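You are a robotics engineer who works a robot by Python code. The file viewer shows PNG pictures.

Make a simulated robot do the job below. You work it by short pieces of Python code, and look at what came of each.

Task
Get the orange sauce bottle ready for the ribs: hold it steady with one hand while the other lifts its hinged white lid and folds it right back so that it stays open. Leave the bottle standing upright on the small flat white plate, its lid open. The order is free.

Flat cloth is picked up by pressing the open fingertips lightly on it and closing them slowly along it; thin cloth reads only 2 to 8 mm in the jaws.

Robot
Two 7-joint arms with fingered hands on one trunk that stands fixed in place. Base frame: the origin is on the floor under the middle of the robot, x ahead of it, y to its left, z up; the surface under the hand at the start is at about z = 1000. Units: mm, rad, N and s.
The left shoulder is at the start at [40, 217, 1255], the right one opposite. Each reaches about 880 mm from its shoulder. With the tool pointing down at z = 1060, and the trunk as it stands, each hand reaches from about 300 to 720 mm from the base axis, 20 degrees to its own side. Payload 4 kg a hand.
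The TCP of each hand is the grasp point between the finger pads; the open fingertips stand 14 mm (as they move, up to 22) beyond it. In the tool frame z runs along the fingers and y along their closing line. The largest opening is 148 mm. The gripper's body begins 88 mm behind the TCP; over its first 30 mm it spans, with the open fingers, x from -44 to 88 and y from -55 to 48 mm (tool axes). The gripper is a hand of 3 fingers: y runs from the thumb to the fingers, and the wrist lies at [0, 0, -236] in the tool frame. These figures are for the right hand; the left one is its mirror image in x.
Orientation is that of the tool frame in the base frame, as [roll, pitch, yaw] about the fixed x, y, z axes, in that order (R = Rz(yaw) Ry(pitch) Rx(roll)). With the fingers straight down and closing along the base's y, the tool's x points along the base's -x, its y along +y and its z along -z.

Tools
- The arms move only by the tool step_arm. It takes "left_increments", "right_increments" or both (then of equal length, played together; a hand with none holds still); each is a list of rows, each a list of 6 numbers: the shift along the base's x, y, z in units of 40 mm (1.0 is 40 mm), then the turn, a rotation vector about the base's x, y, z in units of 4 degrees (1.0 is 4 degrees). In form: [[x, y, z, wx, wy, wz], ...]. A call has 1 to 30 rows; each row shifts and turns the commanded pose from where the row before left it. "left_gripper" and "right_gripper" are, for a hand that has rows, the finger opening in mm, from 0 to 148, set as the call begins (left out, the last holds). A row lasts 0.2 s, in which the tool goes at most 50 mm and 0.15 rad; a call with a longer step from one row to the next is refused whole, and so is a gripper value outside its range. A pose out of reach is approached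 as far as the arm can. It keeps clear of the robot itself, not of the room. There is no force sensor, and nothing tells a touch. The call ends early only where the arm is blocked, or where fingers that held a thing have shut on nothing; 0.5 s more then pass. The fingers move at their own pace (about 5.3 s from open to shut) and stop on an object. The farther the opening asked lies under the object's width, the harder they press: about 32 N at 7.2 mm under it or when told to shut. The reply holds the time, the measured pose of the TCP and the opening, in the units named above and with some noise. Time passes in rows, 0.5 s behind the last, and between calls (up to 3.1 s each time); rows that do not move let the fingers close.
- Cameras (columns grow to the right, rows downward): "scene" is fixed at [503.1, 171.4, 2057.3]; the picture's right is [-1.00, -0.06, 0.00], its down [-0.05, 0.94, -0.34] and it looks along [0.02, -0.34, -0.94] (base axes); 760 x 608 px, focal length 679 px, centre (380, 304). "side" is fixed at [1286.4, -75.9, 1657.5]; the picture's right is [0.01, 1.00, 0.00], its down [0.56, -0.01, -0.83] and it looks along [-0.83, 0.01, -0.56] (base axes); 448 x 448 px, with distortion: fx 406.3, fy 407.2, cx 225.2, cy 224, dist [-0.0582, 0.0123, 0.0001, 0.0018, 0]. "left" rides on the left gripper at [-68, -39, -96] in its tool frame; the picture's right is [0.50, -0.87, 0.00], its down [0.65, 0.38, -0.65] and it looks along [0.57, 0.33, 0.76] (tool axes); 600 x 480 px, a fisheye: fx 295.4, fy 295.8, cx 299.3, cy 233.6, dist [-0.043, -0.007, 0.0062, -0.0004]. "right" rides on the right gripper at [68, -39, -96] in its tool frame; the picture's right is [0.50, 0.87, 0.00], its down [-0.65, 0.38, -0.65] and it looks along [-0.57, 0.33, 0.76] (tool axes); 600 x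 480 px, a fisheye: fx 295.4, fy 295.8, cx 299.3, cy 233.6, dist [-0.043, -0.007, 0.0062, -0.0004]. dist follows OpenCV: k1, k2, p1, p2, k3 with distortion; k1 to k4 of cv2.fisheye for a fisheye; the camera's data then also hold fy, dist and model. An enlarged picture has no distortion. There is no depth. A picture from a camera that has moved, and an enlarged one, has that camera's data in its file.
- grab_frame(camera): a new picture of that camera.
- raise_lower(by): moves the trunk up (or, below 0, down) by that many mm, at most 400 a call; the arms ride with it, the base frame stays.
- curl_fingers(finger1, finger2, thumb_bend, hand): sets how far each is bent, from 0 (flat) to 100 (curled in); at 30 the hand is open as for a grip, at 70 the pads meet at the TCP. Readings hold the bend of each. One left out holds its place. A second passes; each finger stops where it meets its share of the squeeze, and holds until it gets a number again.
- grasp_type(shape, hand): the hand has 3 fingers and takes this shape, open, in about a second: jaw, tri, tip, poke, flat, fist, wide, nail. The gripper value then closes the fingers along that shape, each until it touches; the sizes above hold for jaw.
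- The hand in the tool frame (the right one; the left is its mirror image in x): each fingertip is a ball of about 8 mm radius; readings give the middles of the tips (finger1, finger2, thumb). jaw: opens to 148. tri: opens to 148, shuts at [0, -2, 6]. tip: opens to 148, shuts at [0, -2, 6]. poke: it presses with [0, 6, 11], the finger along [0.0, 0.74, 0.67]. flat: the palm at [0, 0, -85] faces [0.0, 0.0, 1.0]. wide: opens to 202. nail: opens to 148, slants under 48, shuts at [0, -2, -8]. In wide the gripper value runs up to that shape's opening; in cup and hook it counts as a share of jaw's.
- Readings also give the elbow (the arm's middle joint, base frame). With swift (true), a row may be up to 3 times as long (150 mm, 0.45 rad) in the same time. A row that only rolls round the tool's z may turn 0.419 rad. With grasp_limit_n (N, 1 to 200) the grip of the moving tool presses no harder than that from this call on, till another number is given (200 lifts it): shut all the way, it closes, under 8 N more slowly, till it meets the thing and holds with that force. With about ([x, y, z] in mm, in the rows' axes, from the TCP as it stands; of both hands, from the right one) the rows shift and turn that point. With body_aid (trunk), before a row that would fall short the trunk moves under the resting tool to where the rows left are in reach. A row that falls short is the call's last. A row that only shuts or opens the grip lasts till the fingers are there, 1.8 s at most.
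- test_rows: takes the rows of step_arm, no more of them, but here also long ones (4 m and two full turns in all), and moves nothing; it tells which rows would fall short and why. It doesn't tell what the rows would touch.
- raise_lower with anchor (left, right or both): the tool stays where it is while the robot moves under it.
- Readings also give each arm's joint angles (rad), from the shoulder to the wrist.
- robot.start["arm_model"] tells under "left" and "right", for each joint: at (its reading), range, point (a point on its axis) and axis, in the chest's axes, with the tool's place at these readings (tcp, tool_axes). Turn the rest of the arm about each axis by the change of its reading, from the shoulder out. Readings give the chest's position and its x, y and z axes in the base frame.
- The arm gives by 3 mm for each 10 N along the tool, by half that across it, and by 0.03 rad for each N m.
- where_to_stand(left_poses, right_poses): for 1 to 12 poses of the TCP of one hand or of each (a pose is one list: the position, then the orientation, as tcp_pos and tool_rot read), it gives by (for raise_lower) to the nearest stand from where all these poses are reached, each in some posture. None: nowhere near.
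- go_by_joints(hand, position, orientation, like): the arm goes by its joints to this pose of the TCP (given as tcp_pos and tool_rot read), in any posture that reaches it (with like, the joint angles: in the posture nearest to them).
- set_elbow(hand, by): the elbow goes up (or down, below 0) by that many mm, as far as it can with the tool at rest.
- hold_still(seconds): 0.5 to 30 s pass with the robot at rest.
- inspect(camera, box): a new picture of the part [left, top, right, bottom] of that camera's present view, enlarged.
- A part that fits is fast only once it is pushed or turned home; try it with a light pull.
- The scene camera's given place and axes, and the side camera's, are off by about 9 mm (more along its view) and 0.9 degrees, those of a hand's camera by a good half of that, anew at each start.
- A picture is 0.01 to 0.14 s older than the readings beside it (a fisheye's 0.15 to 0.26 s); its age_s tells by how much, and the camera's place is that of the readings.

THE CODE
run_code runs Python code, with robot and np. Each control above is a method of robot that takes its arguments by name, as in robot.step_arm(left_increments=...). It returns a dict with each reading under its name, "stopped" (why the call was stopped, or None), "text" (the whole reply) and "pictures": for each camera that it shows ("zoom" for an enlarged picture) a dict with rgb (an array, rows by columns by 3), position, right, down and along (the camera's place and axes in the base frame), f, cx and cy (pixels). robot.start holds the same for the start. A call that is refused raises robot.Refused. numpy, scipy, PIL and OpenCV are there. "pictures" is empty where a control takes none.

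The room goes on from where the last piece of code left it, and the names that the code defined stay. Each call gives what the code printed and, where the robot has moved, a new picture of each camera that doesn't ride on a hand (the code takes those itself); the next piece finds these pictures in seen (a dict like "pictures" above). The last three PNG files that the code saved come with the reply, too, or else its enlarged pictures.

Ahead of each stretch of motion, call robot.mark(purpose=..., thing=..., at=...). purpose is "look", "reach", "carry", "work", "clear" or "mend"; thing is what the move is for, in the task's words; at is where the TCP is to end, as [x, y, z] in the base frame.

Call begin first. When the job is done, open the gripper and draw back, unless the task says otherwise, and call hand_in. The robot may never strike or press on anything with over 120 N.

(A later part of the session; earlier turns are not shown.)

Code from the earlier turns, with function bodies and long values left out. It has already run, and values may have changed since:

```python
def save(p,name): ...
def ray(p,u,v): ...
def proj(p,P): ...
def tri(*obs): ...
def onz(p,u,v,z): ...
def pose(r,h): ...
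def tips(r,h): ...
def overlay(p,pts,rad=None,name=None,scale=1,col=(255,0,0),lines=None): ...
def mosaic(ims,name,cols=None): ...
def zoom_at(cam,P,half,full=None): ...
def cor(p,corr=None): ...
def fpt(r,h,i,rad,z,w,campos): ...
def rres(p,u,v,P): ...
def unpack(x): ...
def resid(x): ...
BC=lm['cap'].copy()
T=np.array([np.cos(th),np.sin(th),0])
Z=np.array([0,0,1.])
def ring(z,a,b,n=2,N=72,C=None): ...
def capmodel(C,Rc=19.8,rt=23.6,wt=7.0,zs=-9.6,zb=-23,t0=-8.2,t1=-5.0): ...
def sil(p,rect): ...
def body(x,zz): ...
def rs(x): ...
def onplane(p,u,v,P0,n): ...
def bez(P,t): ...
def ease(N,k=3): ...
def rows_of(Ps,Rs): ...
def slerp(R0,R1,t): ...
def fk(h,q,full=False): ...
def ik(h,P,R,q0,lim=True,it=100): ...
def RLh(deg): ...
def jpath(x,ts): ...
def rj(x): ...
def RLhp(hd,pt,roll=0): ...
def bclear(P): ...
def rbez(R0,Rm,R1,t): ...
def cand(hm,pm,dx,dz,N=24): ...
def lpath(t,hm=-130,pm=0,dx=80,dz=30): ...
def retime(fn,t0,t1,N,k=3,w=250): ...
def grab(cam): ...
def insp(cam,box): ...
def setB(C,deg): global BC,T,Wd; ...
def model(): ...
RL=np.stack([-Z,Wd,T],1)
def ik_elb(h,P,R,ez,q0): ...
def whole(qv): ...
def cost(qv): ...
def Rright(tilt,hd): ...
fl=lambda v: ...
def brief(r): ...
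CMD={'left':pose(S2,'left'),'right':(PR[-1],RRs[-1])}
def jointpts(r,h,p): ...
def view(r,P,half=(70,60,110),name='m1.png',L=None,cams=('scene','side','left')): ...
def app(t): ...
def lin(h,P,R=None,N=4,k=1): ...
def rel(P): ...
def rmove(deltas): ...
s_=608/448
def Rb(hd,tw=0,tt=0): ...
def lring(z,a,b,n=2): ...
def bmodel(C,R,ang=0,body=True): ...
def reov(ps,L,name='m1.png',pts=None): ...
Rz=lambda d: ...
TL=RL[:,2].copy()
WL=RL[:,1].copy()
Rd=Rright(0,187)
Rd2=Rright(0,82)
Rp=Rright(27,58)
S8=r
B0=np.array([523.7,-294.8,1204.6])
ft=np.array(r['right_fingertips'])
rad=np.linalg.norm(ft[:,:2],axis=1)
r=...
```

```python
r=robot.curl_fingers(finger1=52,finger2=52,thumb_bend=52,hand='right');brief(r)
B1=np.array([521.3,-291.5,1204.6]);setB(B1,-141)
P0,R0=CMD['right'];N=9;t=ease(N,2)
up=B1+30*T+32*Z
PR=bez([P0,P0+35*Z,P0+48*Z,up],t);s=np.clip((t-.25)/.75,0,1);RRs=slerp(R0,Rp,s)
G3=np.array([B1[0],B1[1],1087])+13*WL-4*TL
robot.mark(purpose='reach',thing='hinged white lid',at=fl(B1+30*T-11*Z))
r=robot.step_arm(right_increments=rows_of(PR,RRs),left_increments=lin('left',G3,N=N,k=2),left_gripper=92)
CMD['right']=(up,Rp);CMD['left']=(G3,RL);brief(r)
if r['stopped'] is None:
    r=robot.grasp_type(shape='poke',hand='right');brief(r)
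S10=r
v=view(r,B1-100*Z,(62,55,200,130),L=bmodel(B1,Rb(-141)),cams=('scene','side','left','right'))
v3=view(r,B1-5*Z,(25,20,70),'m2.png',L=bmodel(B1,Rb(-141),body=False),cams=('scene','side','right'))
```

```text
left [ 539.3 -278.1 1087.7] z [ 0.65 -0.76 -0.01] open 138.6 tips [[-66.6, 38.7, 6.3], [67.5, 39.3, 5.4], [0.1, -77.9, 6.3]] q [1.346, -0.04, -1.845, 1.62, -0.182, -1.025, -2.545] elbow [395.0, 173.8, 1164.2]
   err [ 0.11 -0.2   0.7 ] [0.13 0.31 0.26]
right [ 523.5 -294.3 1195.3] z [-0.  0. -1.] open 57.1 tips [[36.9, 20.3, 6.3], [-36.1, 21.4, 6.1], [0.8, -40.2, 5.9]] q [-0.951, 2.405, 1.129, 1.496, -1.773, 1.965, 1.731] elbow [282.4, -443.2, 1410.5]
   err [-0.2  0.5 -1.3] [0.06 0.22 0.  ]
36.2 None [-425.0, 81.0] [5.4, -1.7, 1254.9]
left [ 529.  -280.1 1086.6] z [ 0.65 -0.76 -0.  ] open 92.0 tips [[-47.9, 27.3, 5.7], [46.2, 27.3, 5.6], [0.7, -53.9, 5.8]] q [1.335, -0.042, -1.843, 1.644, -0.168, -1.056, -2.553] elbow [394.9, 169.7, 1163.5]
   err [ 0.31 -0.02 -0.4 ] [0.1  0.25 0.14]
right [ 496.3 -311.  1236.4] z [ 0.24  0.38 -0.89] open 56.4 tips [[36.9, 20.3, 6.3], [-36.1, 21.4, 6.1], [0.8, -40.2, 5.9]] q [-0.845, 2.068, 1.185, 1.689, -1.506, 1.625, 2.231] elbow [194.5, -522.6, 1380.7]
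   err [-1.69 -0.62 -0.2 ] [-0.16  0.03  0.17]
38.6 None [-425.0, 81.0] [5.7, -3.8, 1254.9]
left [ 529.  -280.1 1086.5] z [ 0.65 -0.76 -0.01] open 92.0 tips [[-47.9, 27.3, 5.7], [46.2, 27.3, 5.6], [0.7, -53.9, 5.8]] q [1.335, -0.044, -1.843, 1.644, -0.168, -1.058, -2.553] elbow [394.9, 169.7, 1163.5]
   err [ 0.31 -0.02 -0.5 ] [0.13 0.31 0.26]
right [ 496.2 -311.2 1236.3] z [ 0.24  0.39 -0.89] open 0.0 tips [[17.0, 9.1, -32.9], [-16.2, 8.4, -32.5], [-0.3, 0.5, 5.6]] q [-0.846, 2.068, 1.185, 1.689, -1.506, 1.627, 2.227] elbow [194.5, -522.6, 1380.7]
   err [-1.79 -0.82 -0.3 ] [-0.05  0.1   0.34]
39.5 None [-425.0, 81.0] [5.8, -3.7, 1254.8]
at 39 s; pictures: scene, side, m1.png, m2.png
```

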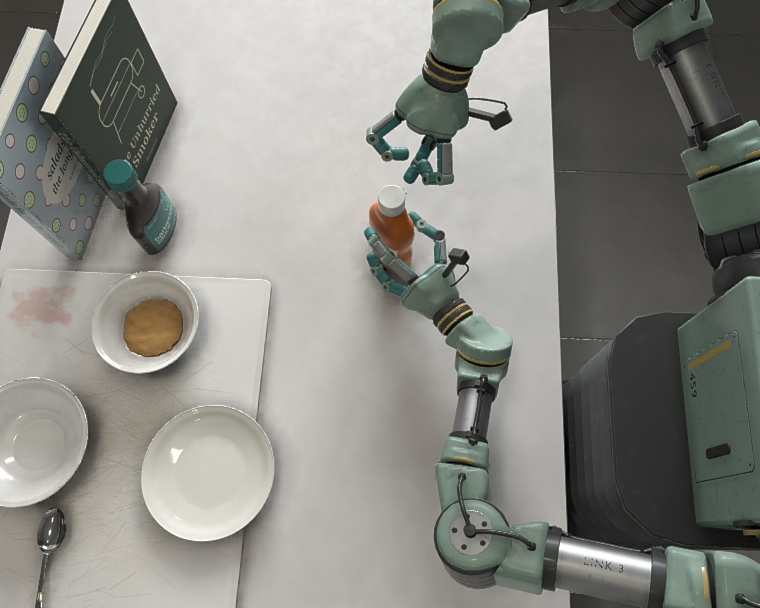

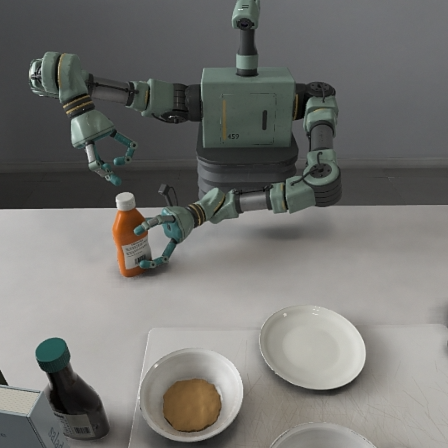

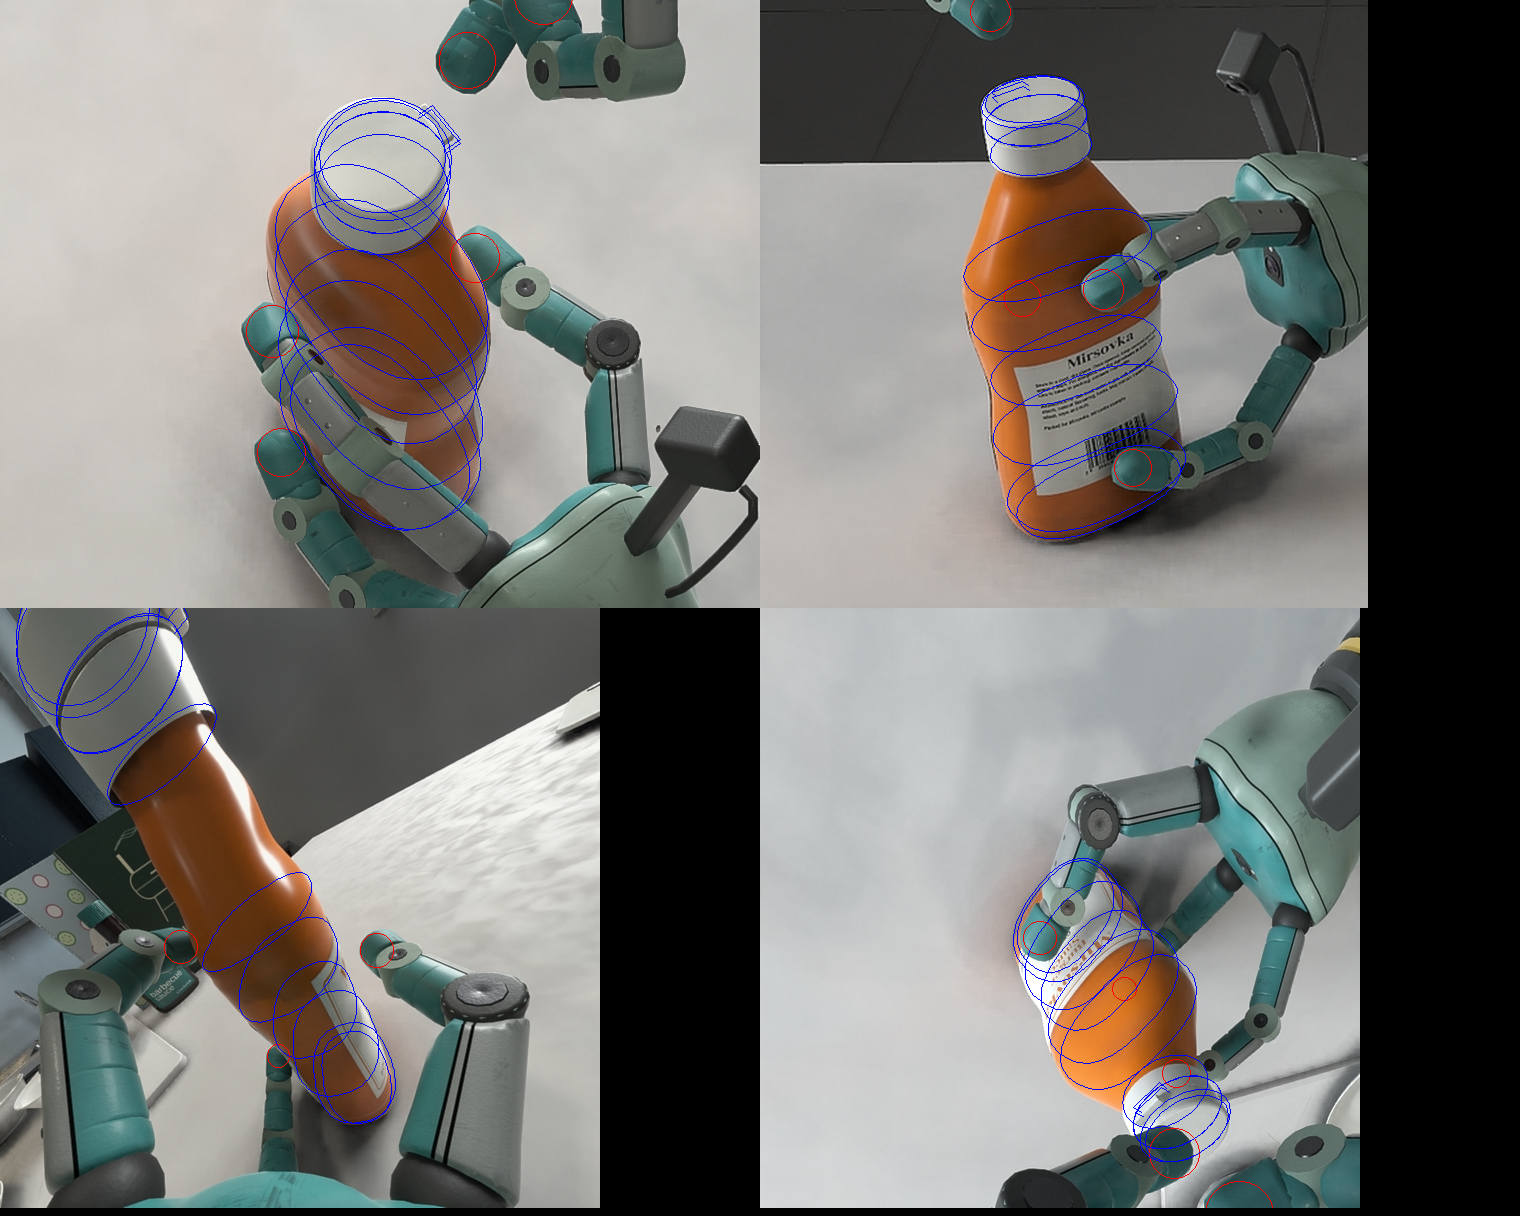

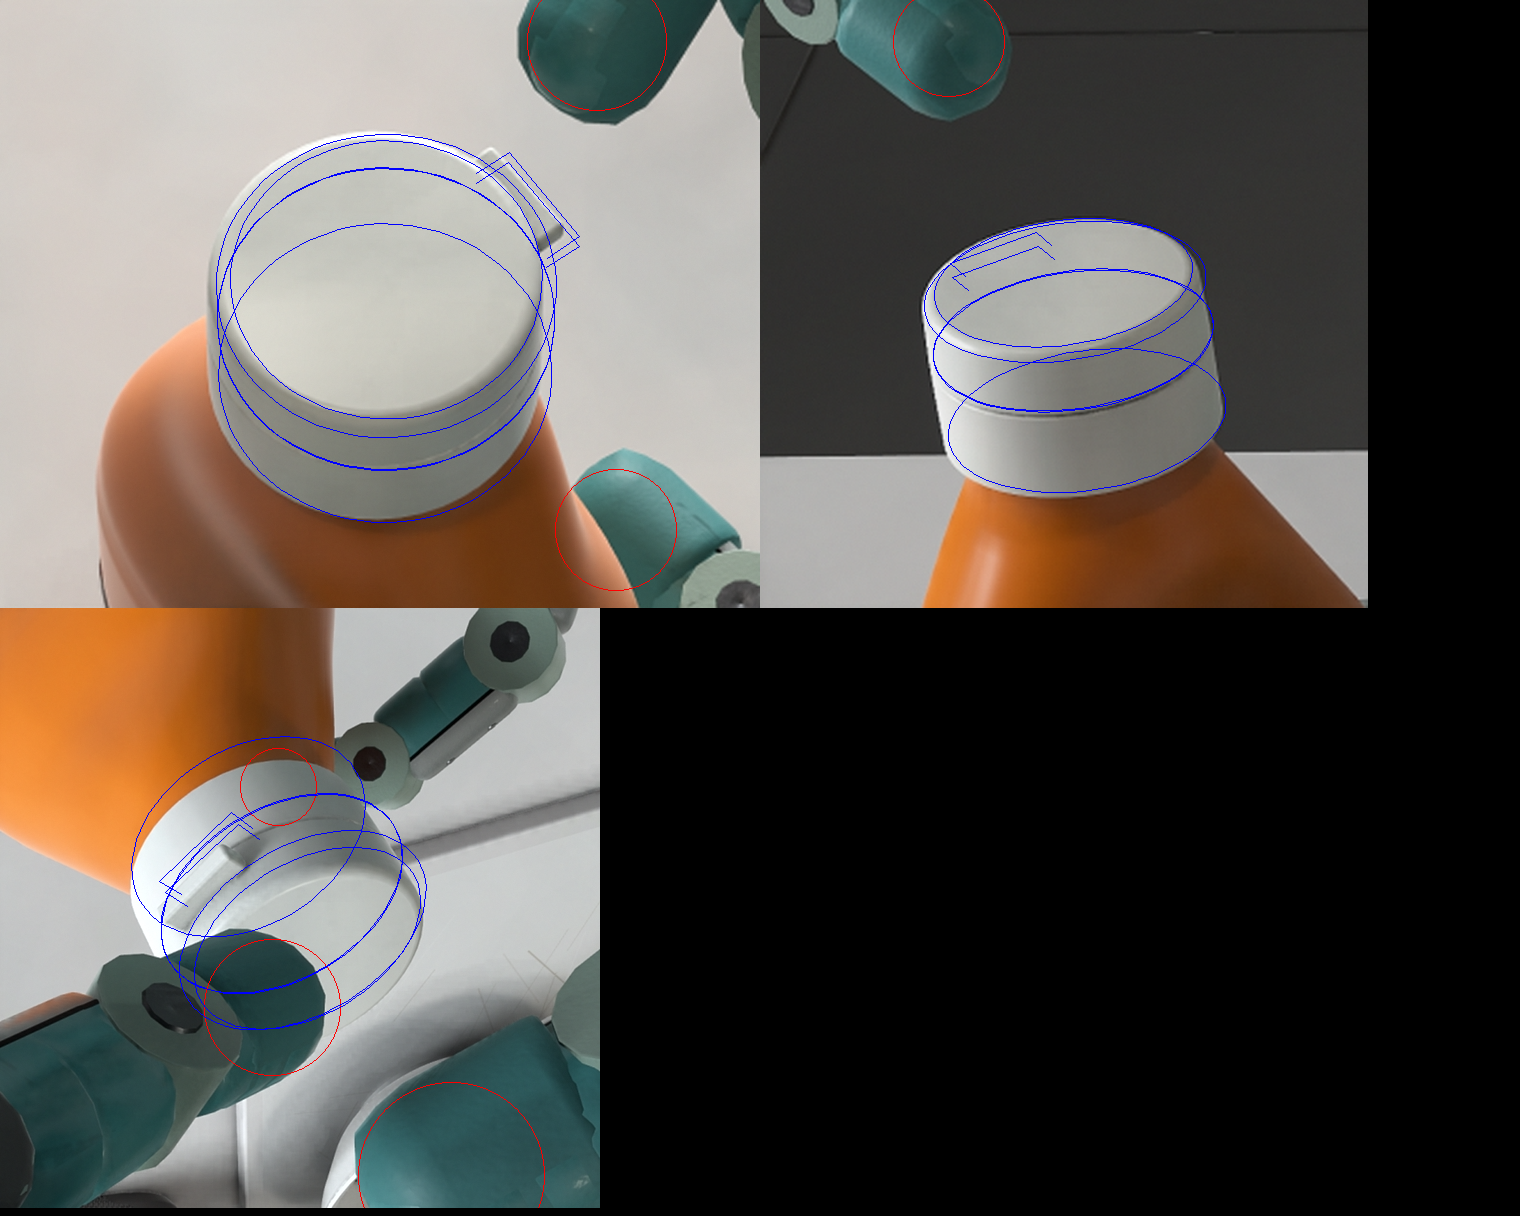

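```python
B1=np.array([522.5,-291.8,1204.6]);setB(B1,-138.5)
G4=np.array([B1[0],B1[1],1082])+7*WL-4*TL
d=(BC+36*T-16*Z)-tips(S10,'right')[2]
P0,R0=CMD['right'];t=ease(6,2)
PR=bez([P0,P0+[d[0],d[1],d[2]*.4],P0+d],t)
r=robot.step_arm(right_increments=rows_of(PR,[R0]*7),left_increments=lin('left',G4,N=6,k=2))
CMD['right']=(PR[-1],R0);CMD['left']=(G4,RL);brief(r)
robot.mark(purpose='reach',thing='orange sauce bottle',at=fl(G4))
r=robot.curl_fingers(finger1=48,finger2=48,thumb_bend=64,hand='left');brief(r);S11=r
print(rel(tips(r,'right')[2]))
v=view(r,B1-100*Z,(62,55,200,130),L=bmodel(B1,Rb(-138.5)),cams=('scene','side','left','right'))
v3=view(r,B1-5*Z+8*T,(28,22,70),'m2.png',L=bmodel(B1,Rb(-138.5),body=False),cams=('scene','side','right'))
```

```text
left [ 525.  -284.5 1081.8] z [ 0.64 -0.77 -0.01] open 92.0 tips [[-47.9, 27.3, 5.7], [46.2, 27.3, 5.6], [0.7, -53.9, 5.8]] q [1.325, -0.056, -1.847, 1.635, -0.173, -1.063, -2.553] elbow [393.0, 168.3, 1159.5]
   err [-0.29 -0.26 -0.2 ] [ 0.14  0.3  -0.03]
right [ 493.8 -317.3 1193.5] z [ 0.24  0.39 -0.89] open 0.0 tips [[17.2, 9.9, -32.1], [-15.8, 9.0, -33.1], [-0.3, 0.5, 5.6]] q [-0.857, 2.023, 1.091, 1.758, -1.487, 1.497, 2.253] elbow [189.3, -534.8, 1362.8]
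   err [-1.71 -0.08 -0.17] [-0.05  0.1   0.34]
41.2 None [-425.0, 81.0] [5.7, -3.9, 1254.4]
left [ 524.7 -285.  1081.9] z [ 0.64 -0.77 -0.01] open 57.9 tips [[-42.8, 29.8, 5.0], [42.7, 29.9, 6.4], [-0.3, -29.0, 9.2]] q [1.323, -0.056, -1.845, 1.635, -0.175, -1.063, -2.552] elbow [393.0, 168.3, 1159.5]
   err [-0.59 -0.76 -0.1 ] [0.04 0.39 0.08]
right [ 493.7 -317.5 1193.3] z [ 0.24  0.39 -0.89] open 0.0 tips [[17.2, 9.9, -32.1], [-15.8, 9.0, -33.1], [-0.3, 0.5, 5.6]] q [-0.859, 2.025, 1.091, 1.756, -1.487, 1.497, 2.253] elbow [189.3, -534.8, 1362.8]
   err [-1.81 -0.28 -0.37] [-0.05  0.1   0.34]
42.4 None [-425.0, 81.0] [5.4, -4.1, 1254.4]
[ 35.66  -0.42 -16.07]
at 42 s; pictures: scene, side, m1.png, m2.png
```

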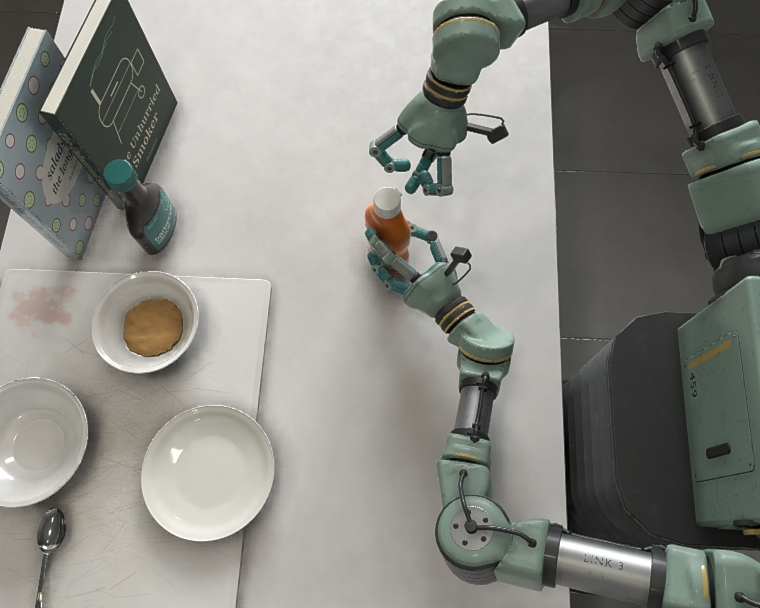

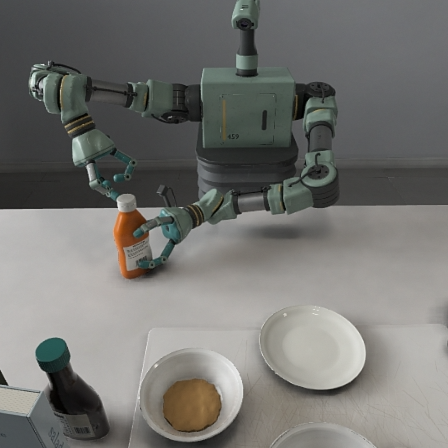

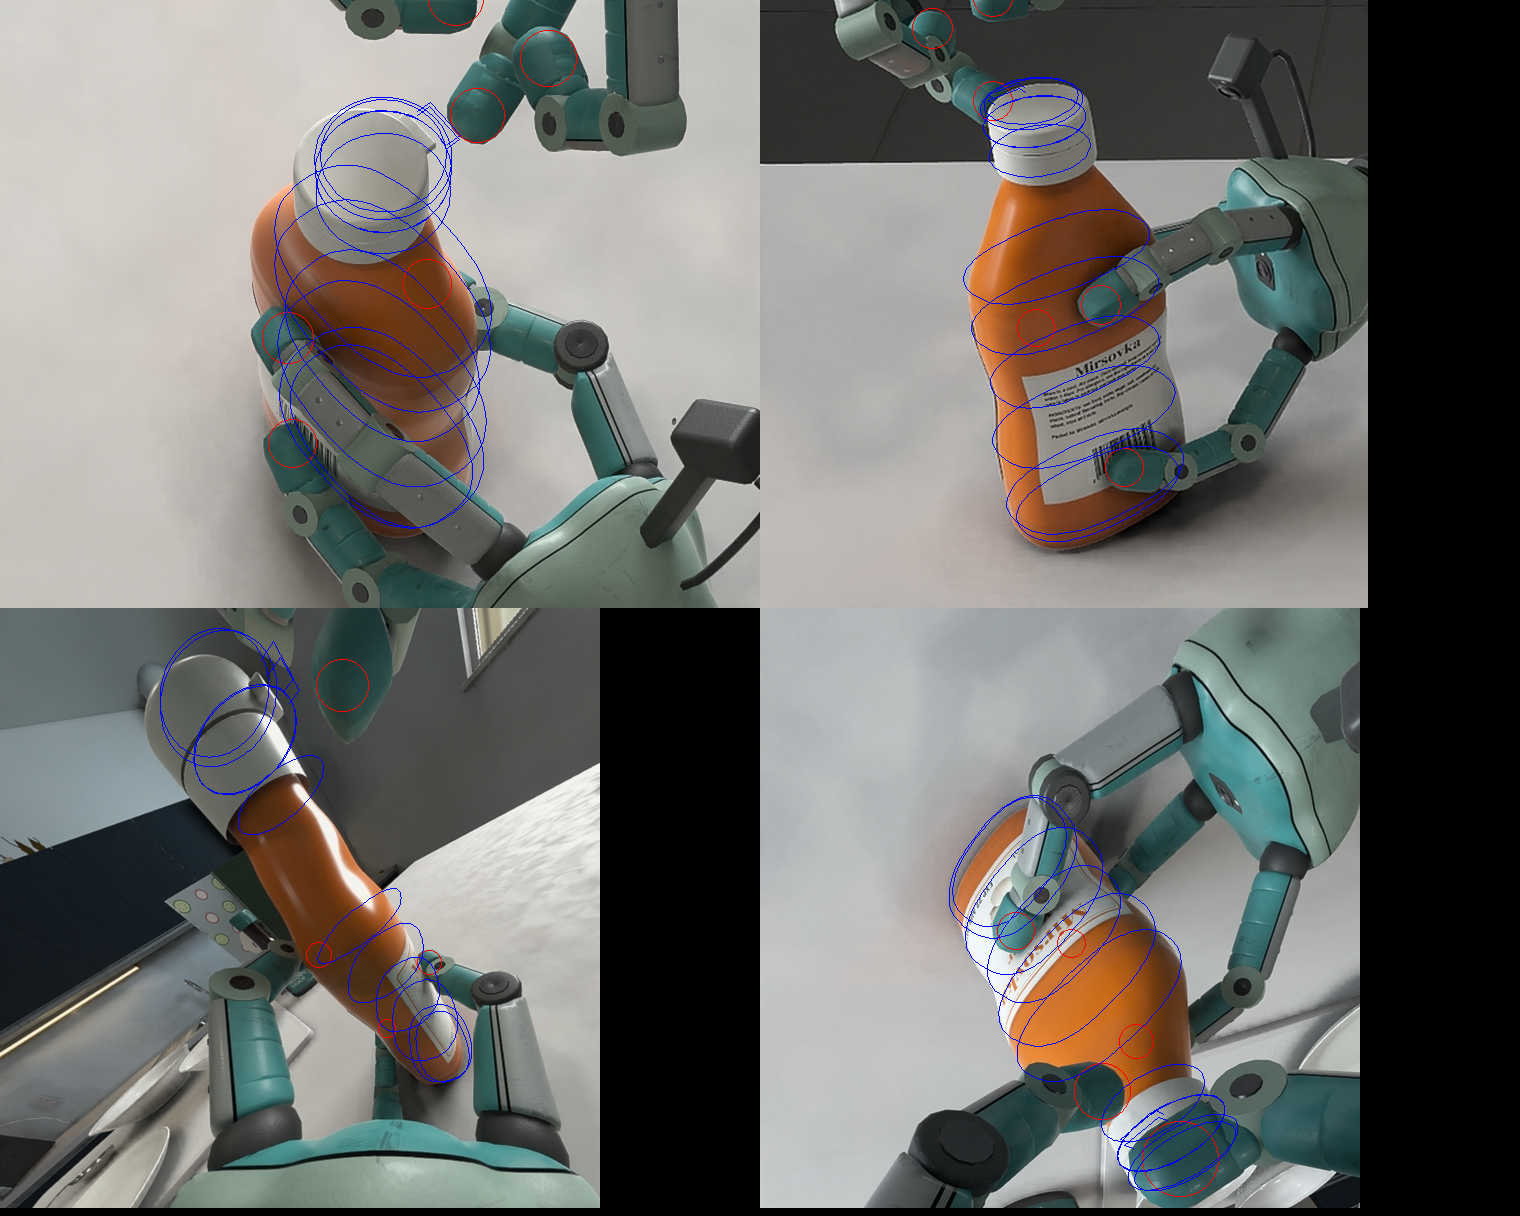

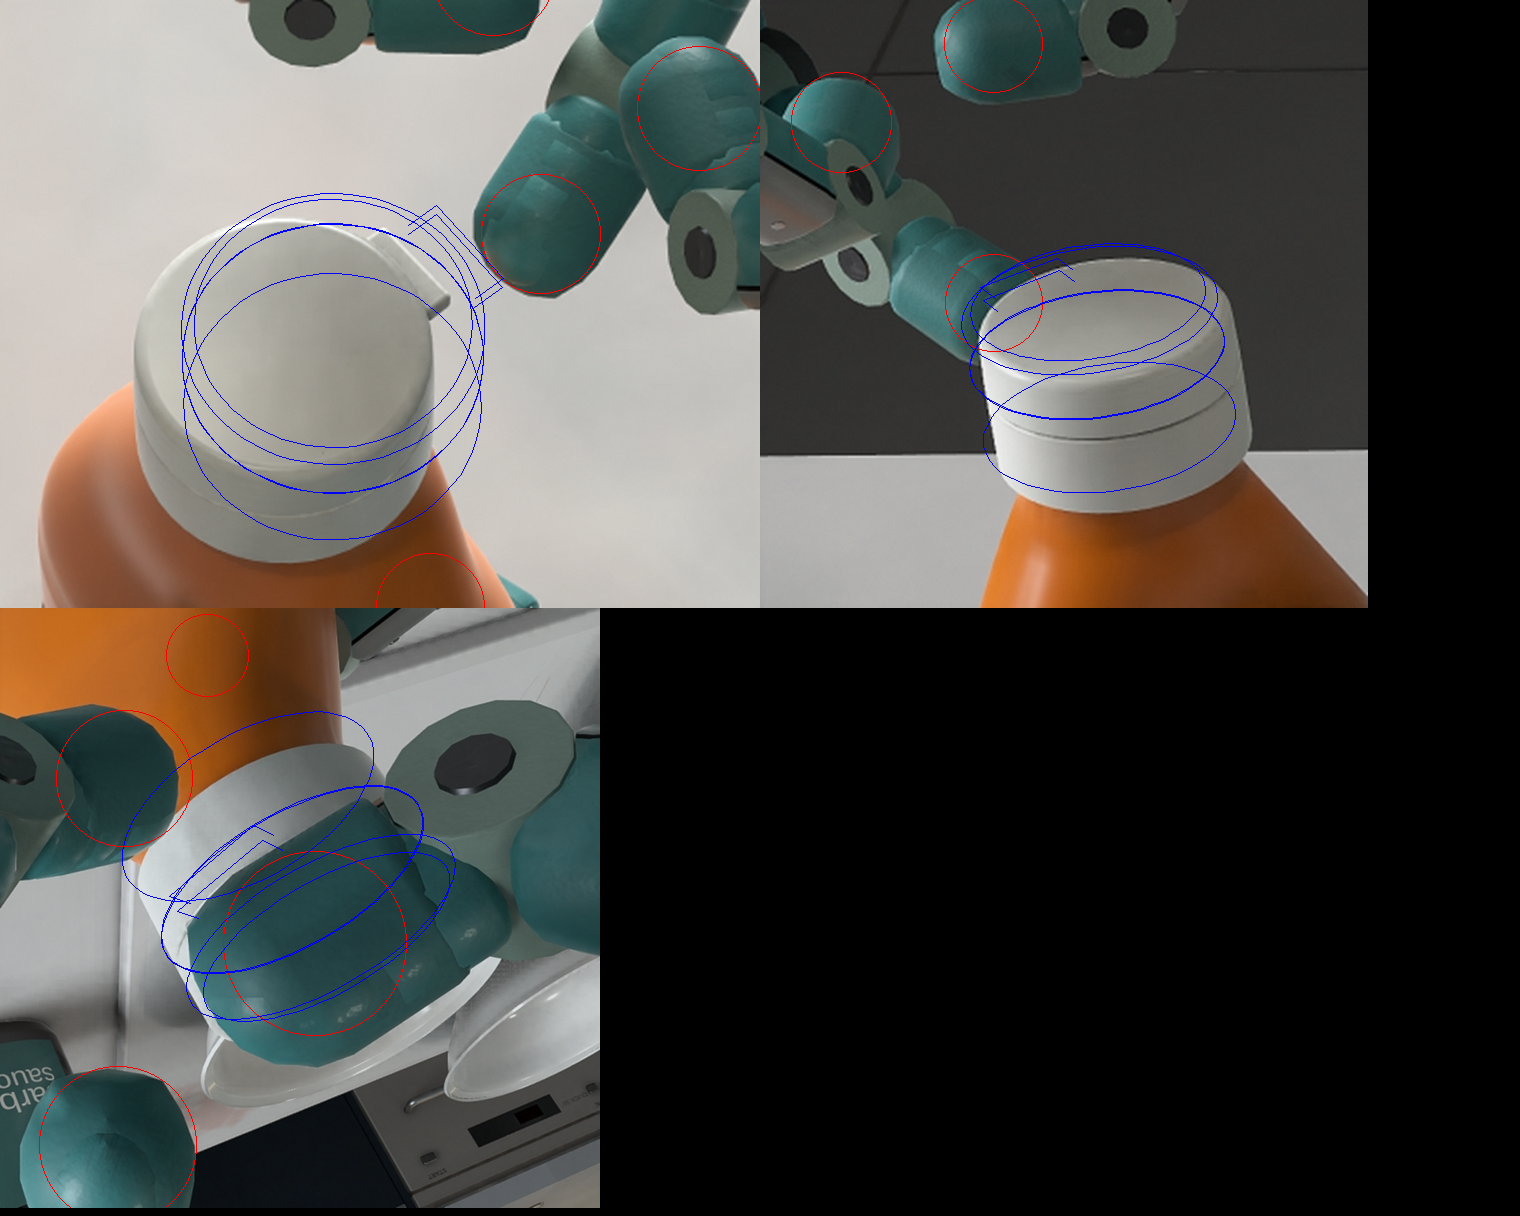

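```python
Ct,e=tri((cor(v3[0]),284,346),(cor(v3[1]),(1105-760)/s_,319/s_));print(Ct,e)
tA=onz(cor(v3[0]),449,297,Ct[2]-4.6);tB=onz(cor(v3[0]),380,227,Ct[2]-4.6);print(tA,tB,np.degrees(np.arctan2(*((tA+tB)/2-Ct)[1::-1])),np.linalg.norm(((tA+tB)/2-Ct)[:2]))
p,R=pose(S11,'right')
print((onplane(cor(v3[1]),90/s_,260/s_,p+R@[-8,0,0],R[:,0])-p)@R)
print((onplane(cor(v3[2]),20,760-608,p+R@[8,0,0],R[:,0])-p)@R)
k1=insp('left',[150,0,330,110]);k2=grab('left')
mosaic([overlay(cor(k1),tips(S11,'right')[2],8,lines=bmodel(Ct,Rb(-137),body=False)),overlay(k2,None)],'m2.png')
reov(v,bmodel(Ct,Rb(-137,-0.5)))
```

```text
[ 528.77 -287.9  1204.92] [0.0, 0.0]
[ 507.44 -298.6  1200.32] [ 517.03 -308.61 1200.32] -136.4722630182306 22.798771849486126
[ -8.   -18.34  -9.64]
[  8.   -15.88 -11.97]
at 42 s; pictures: m2.png, m1.png
```

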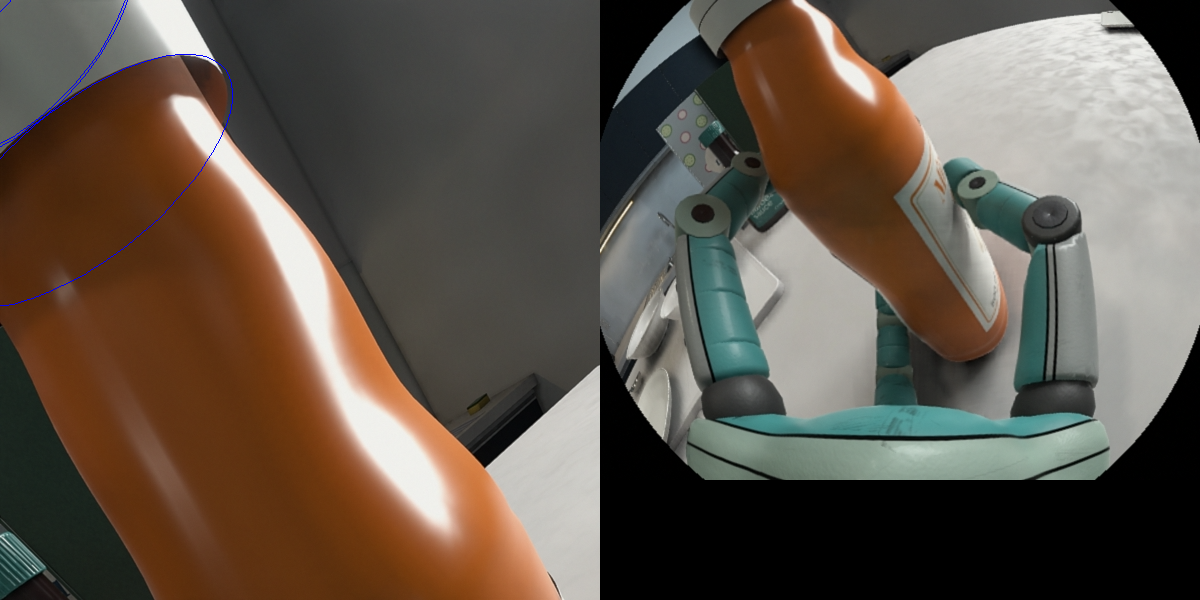

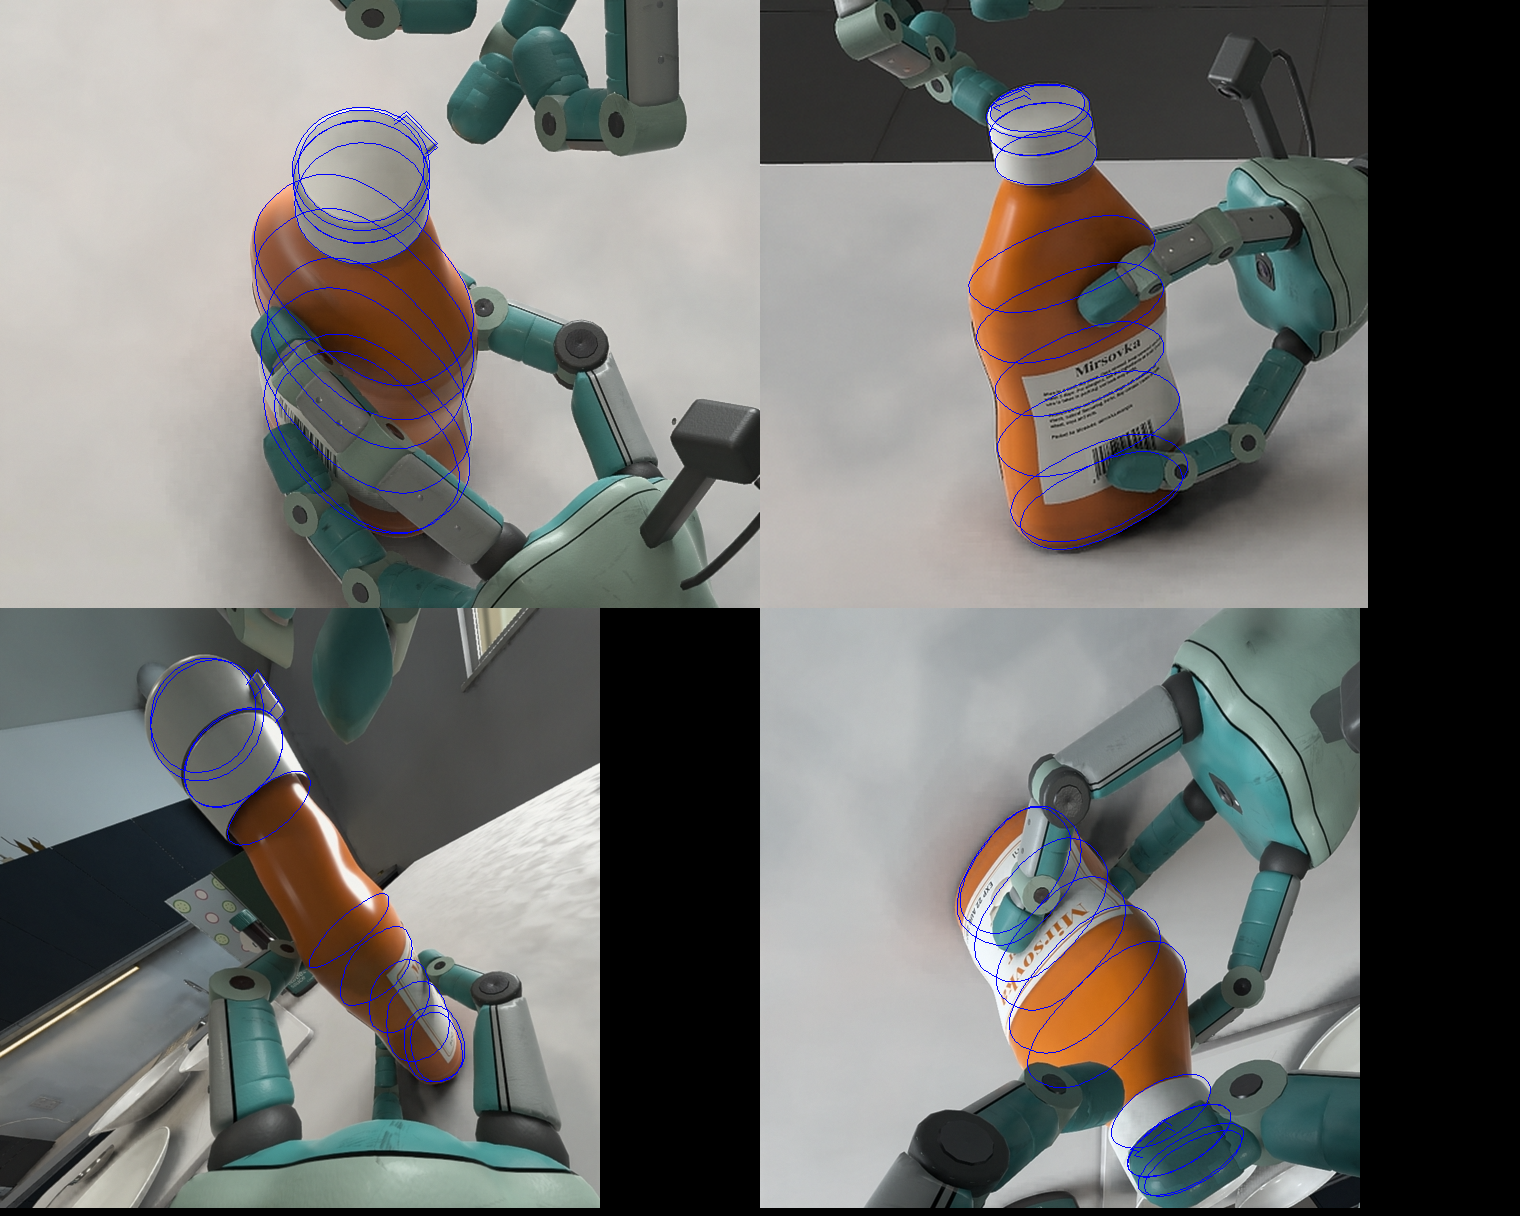

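```python
setB(Ct,-137)
def rpath(r,pts):
    c=rel(tips(r,'right')[2]);return rmove([np.array(p)-c for p in pts])
print(rel(tips(S11,'right')[2]))
r=rpath(S11,[(38,0,-16),(32,0,-16),(28,0,-16),(26.3,0,-15),(25.3,0,-13),(24.6,0,-11),(24,0,-9),(23.4,0,-7),(22.8,0,-5),(22.2,0,-3)]);S12=r
v3=view(r,BC+8*T,(30,24,70),'m2.png',L=[],cams=('scene','side','right'))
k1=insp('left',[0,0,330,260]);overlay(k1,None,name='m1.png',scale=1.5)
```

```text
[ 42.88  -2.78 -16.39]
left [ 526.4 -283.7 1082.7] z [ 0.65 -0.76 -0.  ] open 58.0 tips [[-42.4, 32.8, 5.3], [44.4, 30.0, 6.0], [0.0, -27.3, 7.7]] q [1.323, -0.054, -1.843, 1.635, -0.173, -1.063, -2.548] elbow [393.0, 168.3, 1159.5]
   err [1.11 0.54 0.7 ] [-0.26  0.62  0.27]
right [ 512.1 -304.8 1206.9] z [ 0.24  0.39 -0.89] open 0.0 tips [[17.2, 9.9, -32.1], [-15.8, 9.0, -33.1], [-0.1, 1.0, 5.8]] q [-0.824, 2.101, 1.037, 1.693, -1.422, 1.466, 2.244] elbow [202.6, -518.4, 1385.1]
   err [-0.42  0.34 -0.16] [-0.05  0.1   0.34]
45.0 None [-425.0, 81.0] [5.7, -3.7, 1254.5]
tip [20.3   0.15 -2.74]
at 45 s; pictures: scene, side, m2.png, m1.png
```

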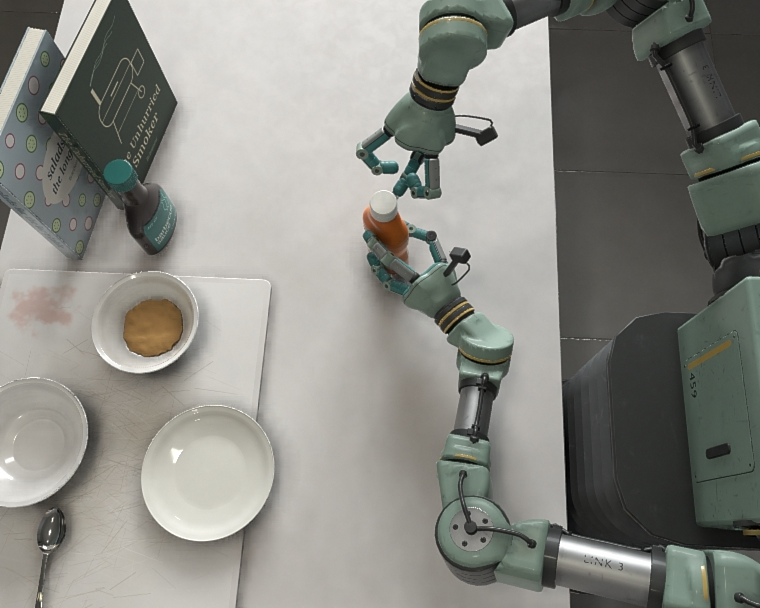

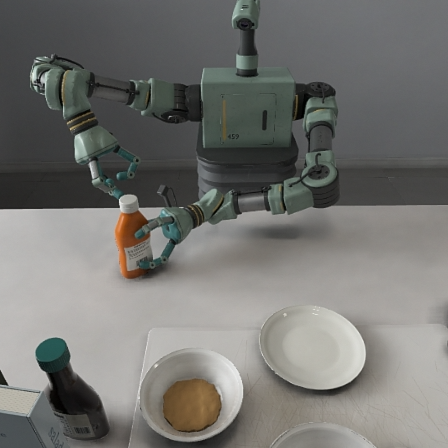

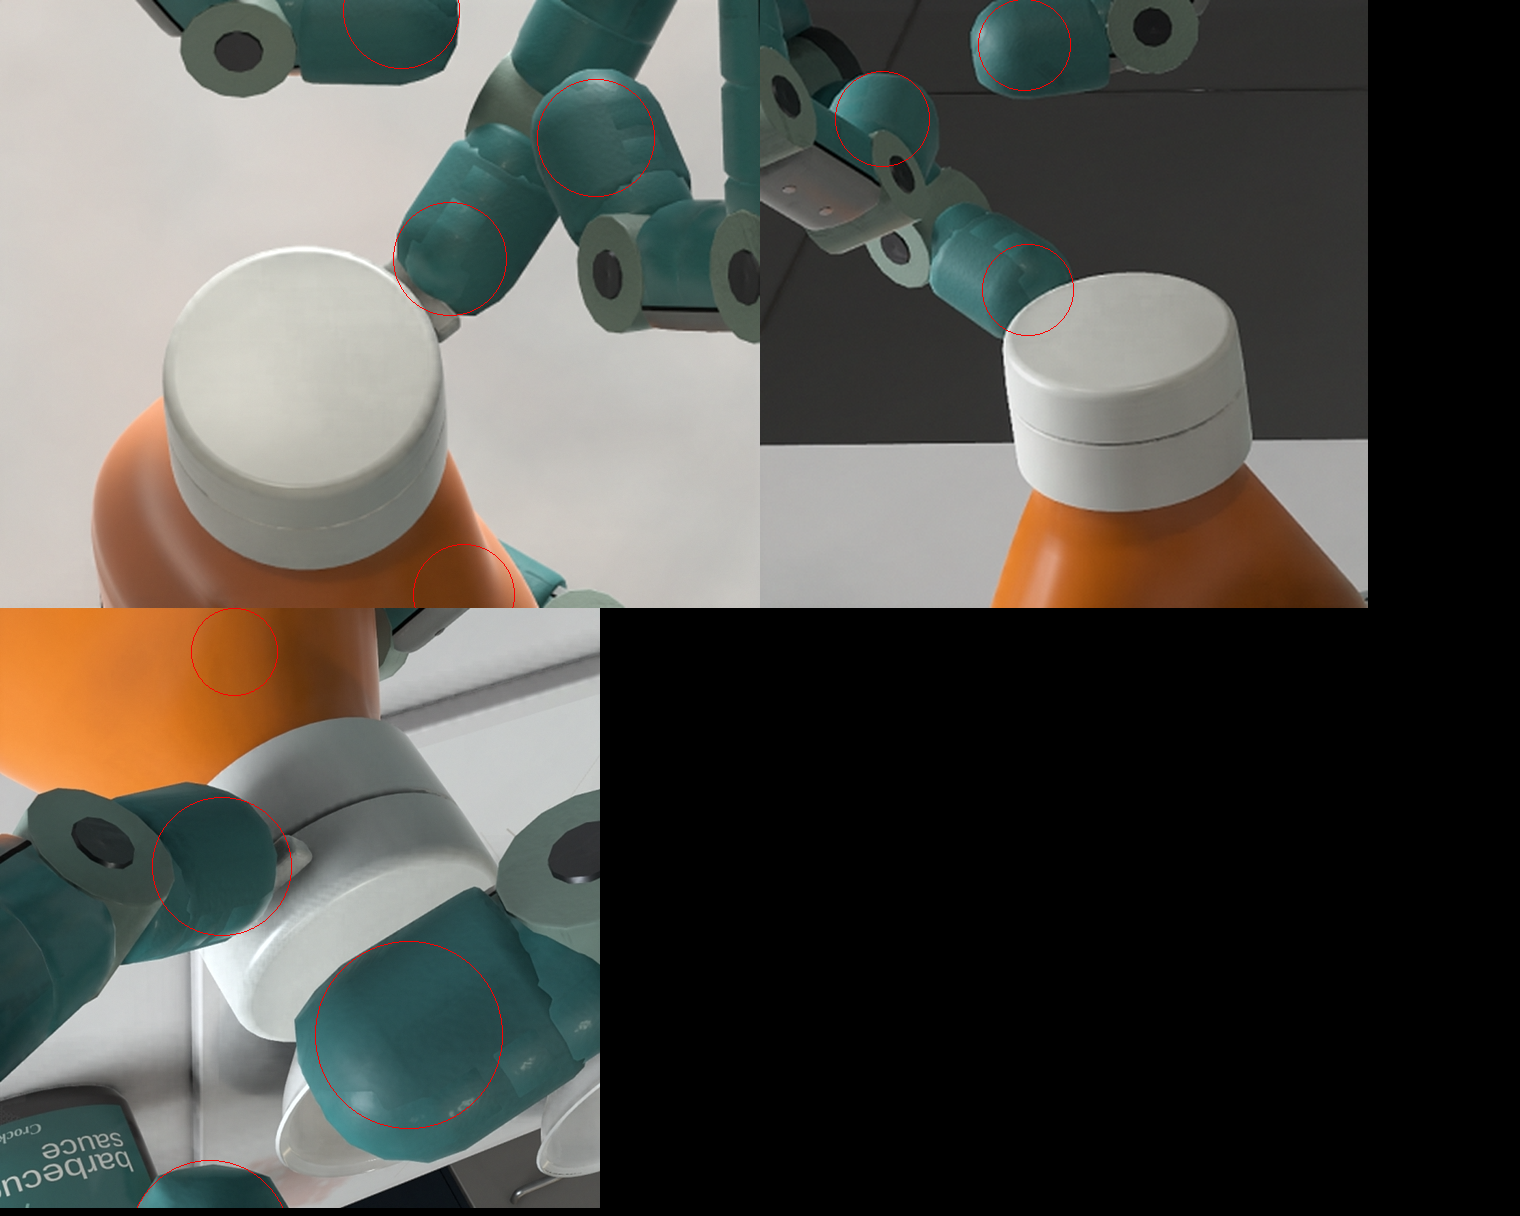

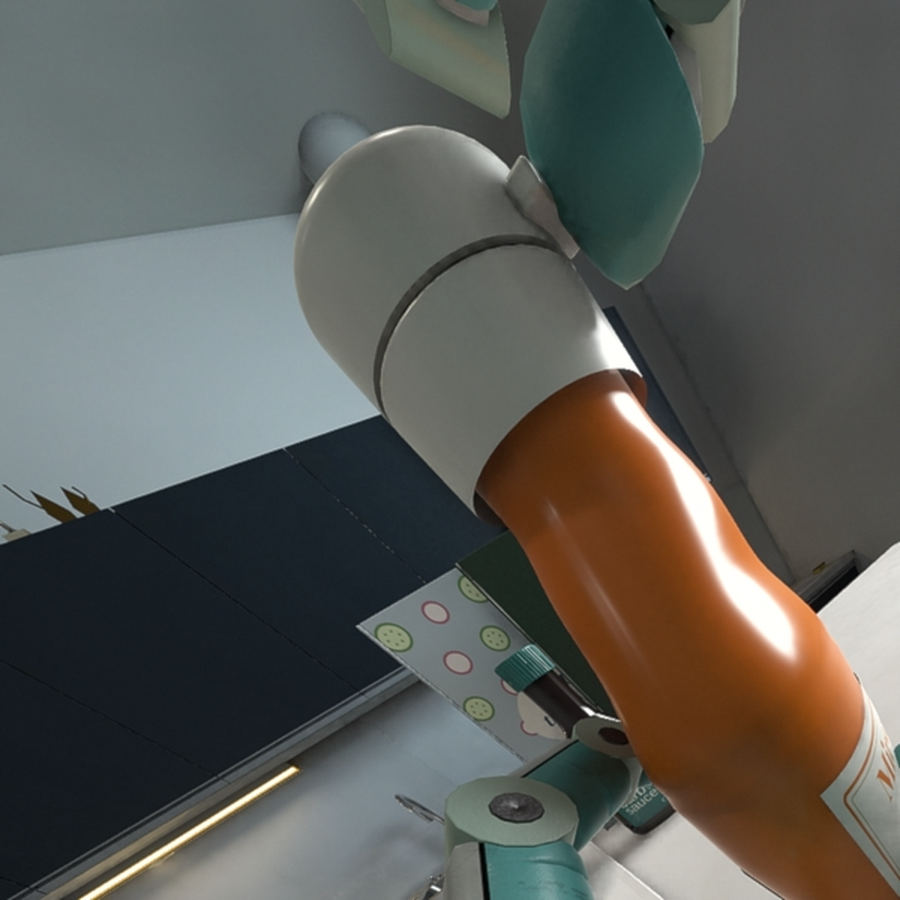

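```python
Cn,e=tri((cor(v3[0]),303,368),(cor(v3[1]),(1120-760)/s_,331/s_));print(Cn,e,rel(Cn))
tA=onz(cor(v3[0]),459,320,Cn[2]-3.2);print(rel(tA)-rel(Cn))
v=view(S12,BC-100*Z,(62,55,200,130),L=bmodel(Cn,Rb(-137,-3.2)),cams=('scene','side','left','right'))
```

```text
[ 533.82 -281.7  1205.39] [0.2, 0.2] [-7.93 -1.09  0.47]
[22.89 -7.01 -3.2 ]
at 45 s; pictures: m1.png
```

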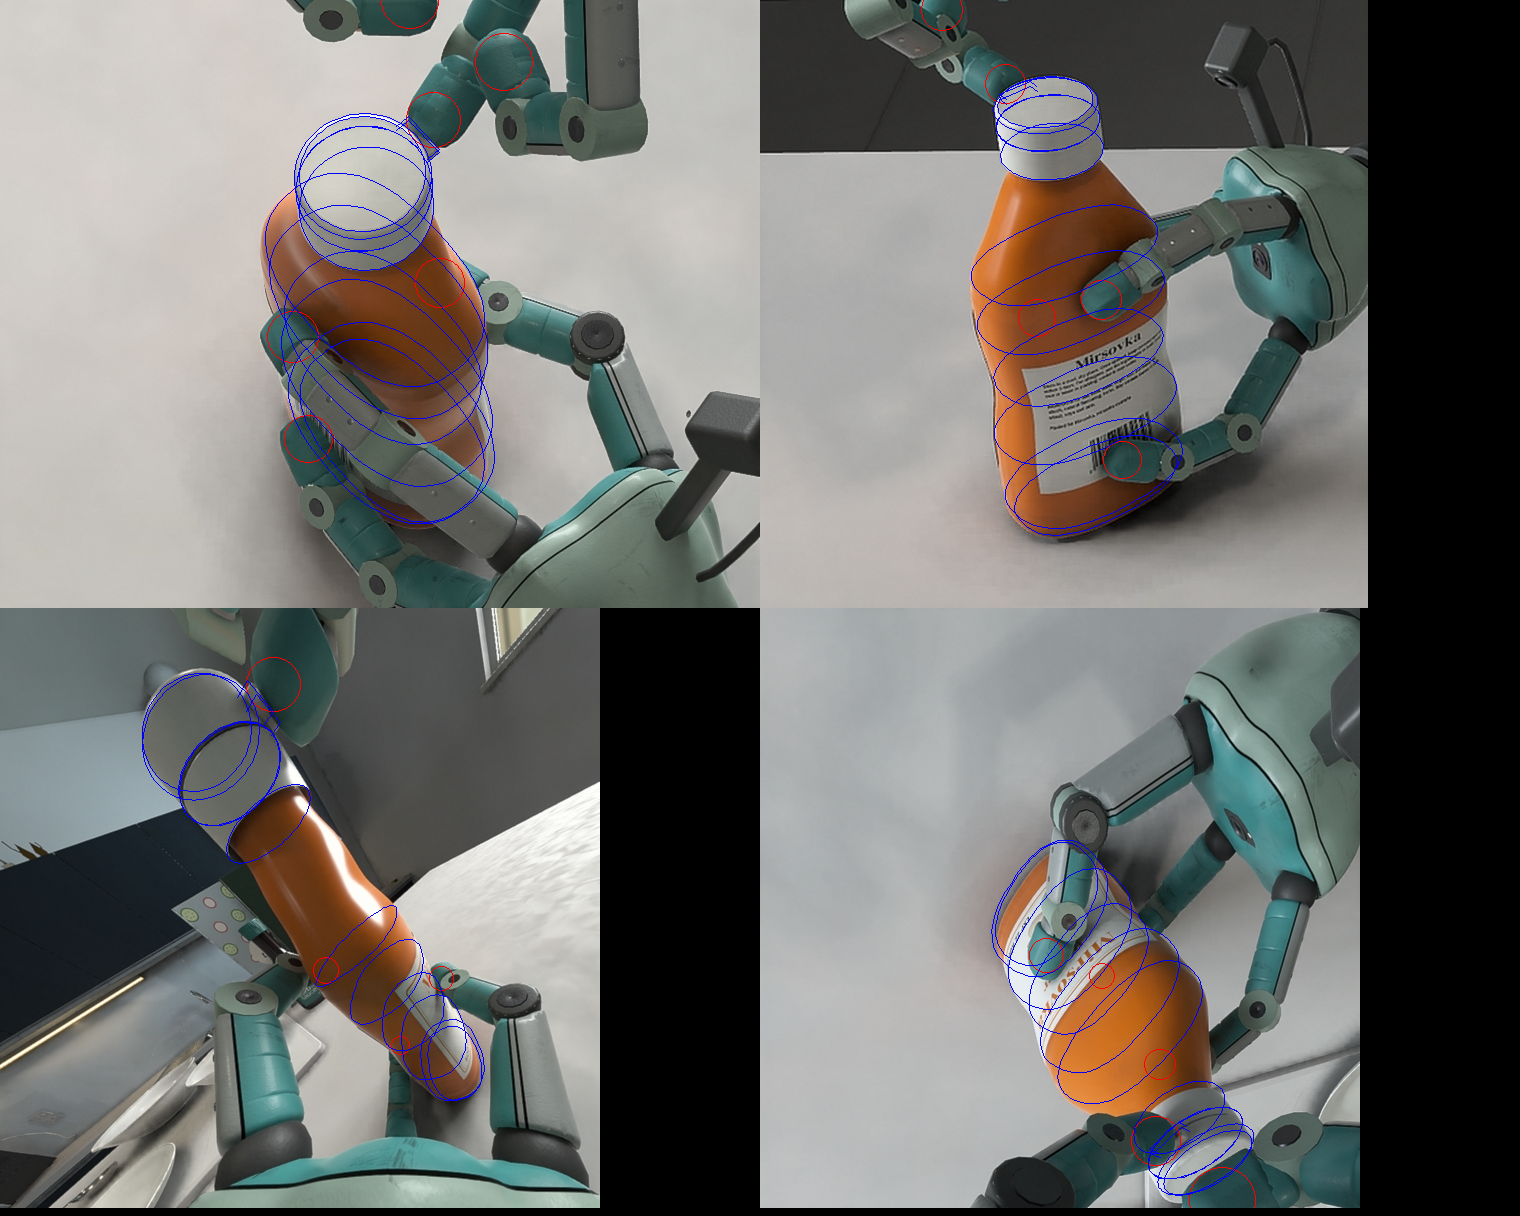

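```python
r=rpath(S12,[(21,-.5,-6),(21,-1,-11),(19.5,-1,-13.5),(16,-1.3,-13.5),(12.5,-1.6,-13),(10,-1.8,-12)]);S13=r
v3=view(r,BC-5*T,(30,24,70),'m2.png',L=[],cams=('scene','side','right'))
k1=insp('left',[0,0,330,260]);overlay(k1,None,name='m1.png',scale=1.5)
```

```text
left [ 526.7 -282.2 1083.7] z [ 0.65 -0.76 -0.  ] open 58.5 tips [[-40.6, 35.4, 4.5], [44.3, 28.8, 6.3], [0.0, -27.3, 7.7]] q [1.323, -0.052, -1.841, 1.634, -0.173, -1.061, -2.546] elbow [389.3, 168.4, 1157.1]
   err [1.41 2.04 1.7 ] [-0.38  0.7   0.44]
right [ 518.2 -297.3 1199.9] z [ 0.24  0.39 -0.89] open 0.0 tips [[17.2, 9.9, -32.1], [-15.8, 9.0, -33.1], [-0.4, -2.3, 6.5]] q [-0.846, 2.121, 1.033, 1.693, -1.412, 1.428, 2.267] elbow [211.8, -512.3, 1384.2]
   err [-0.52 -0.61  2.1 ] [-0.05  0.1   0.28]
46.9 None [-425.0, 81.0] [5.2, -3.4, 1254.5]
tip [ 13.17  -0.19 -11.86]
at 47 s; pictures: scene, side, m2.png, m1.png
```

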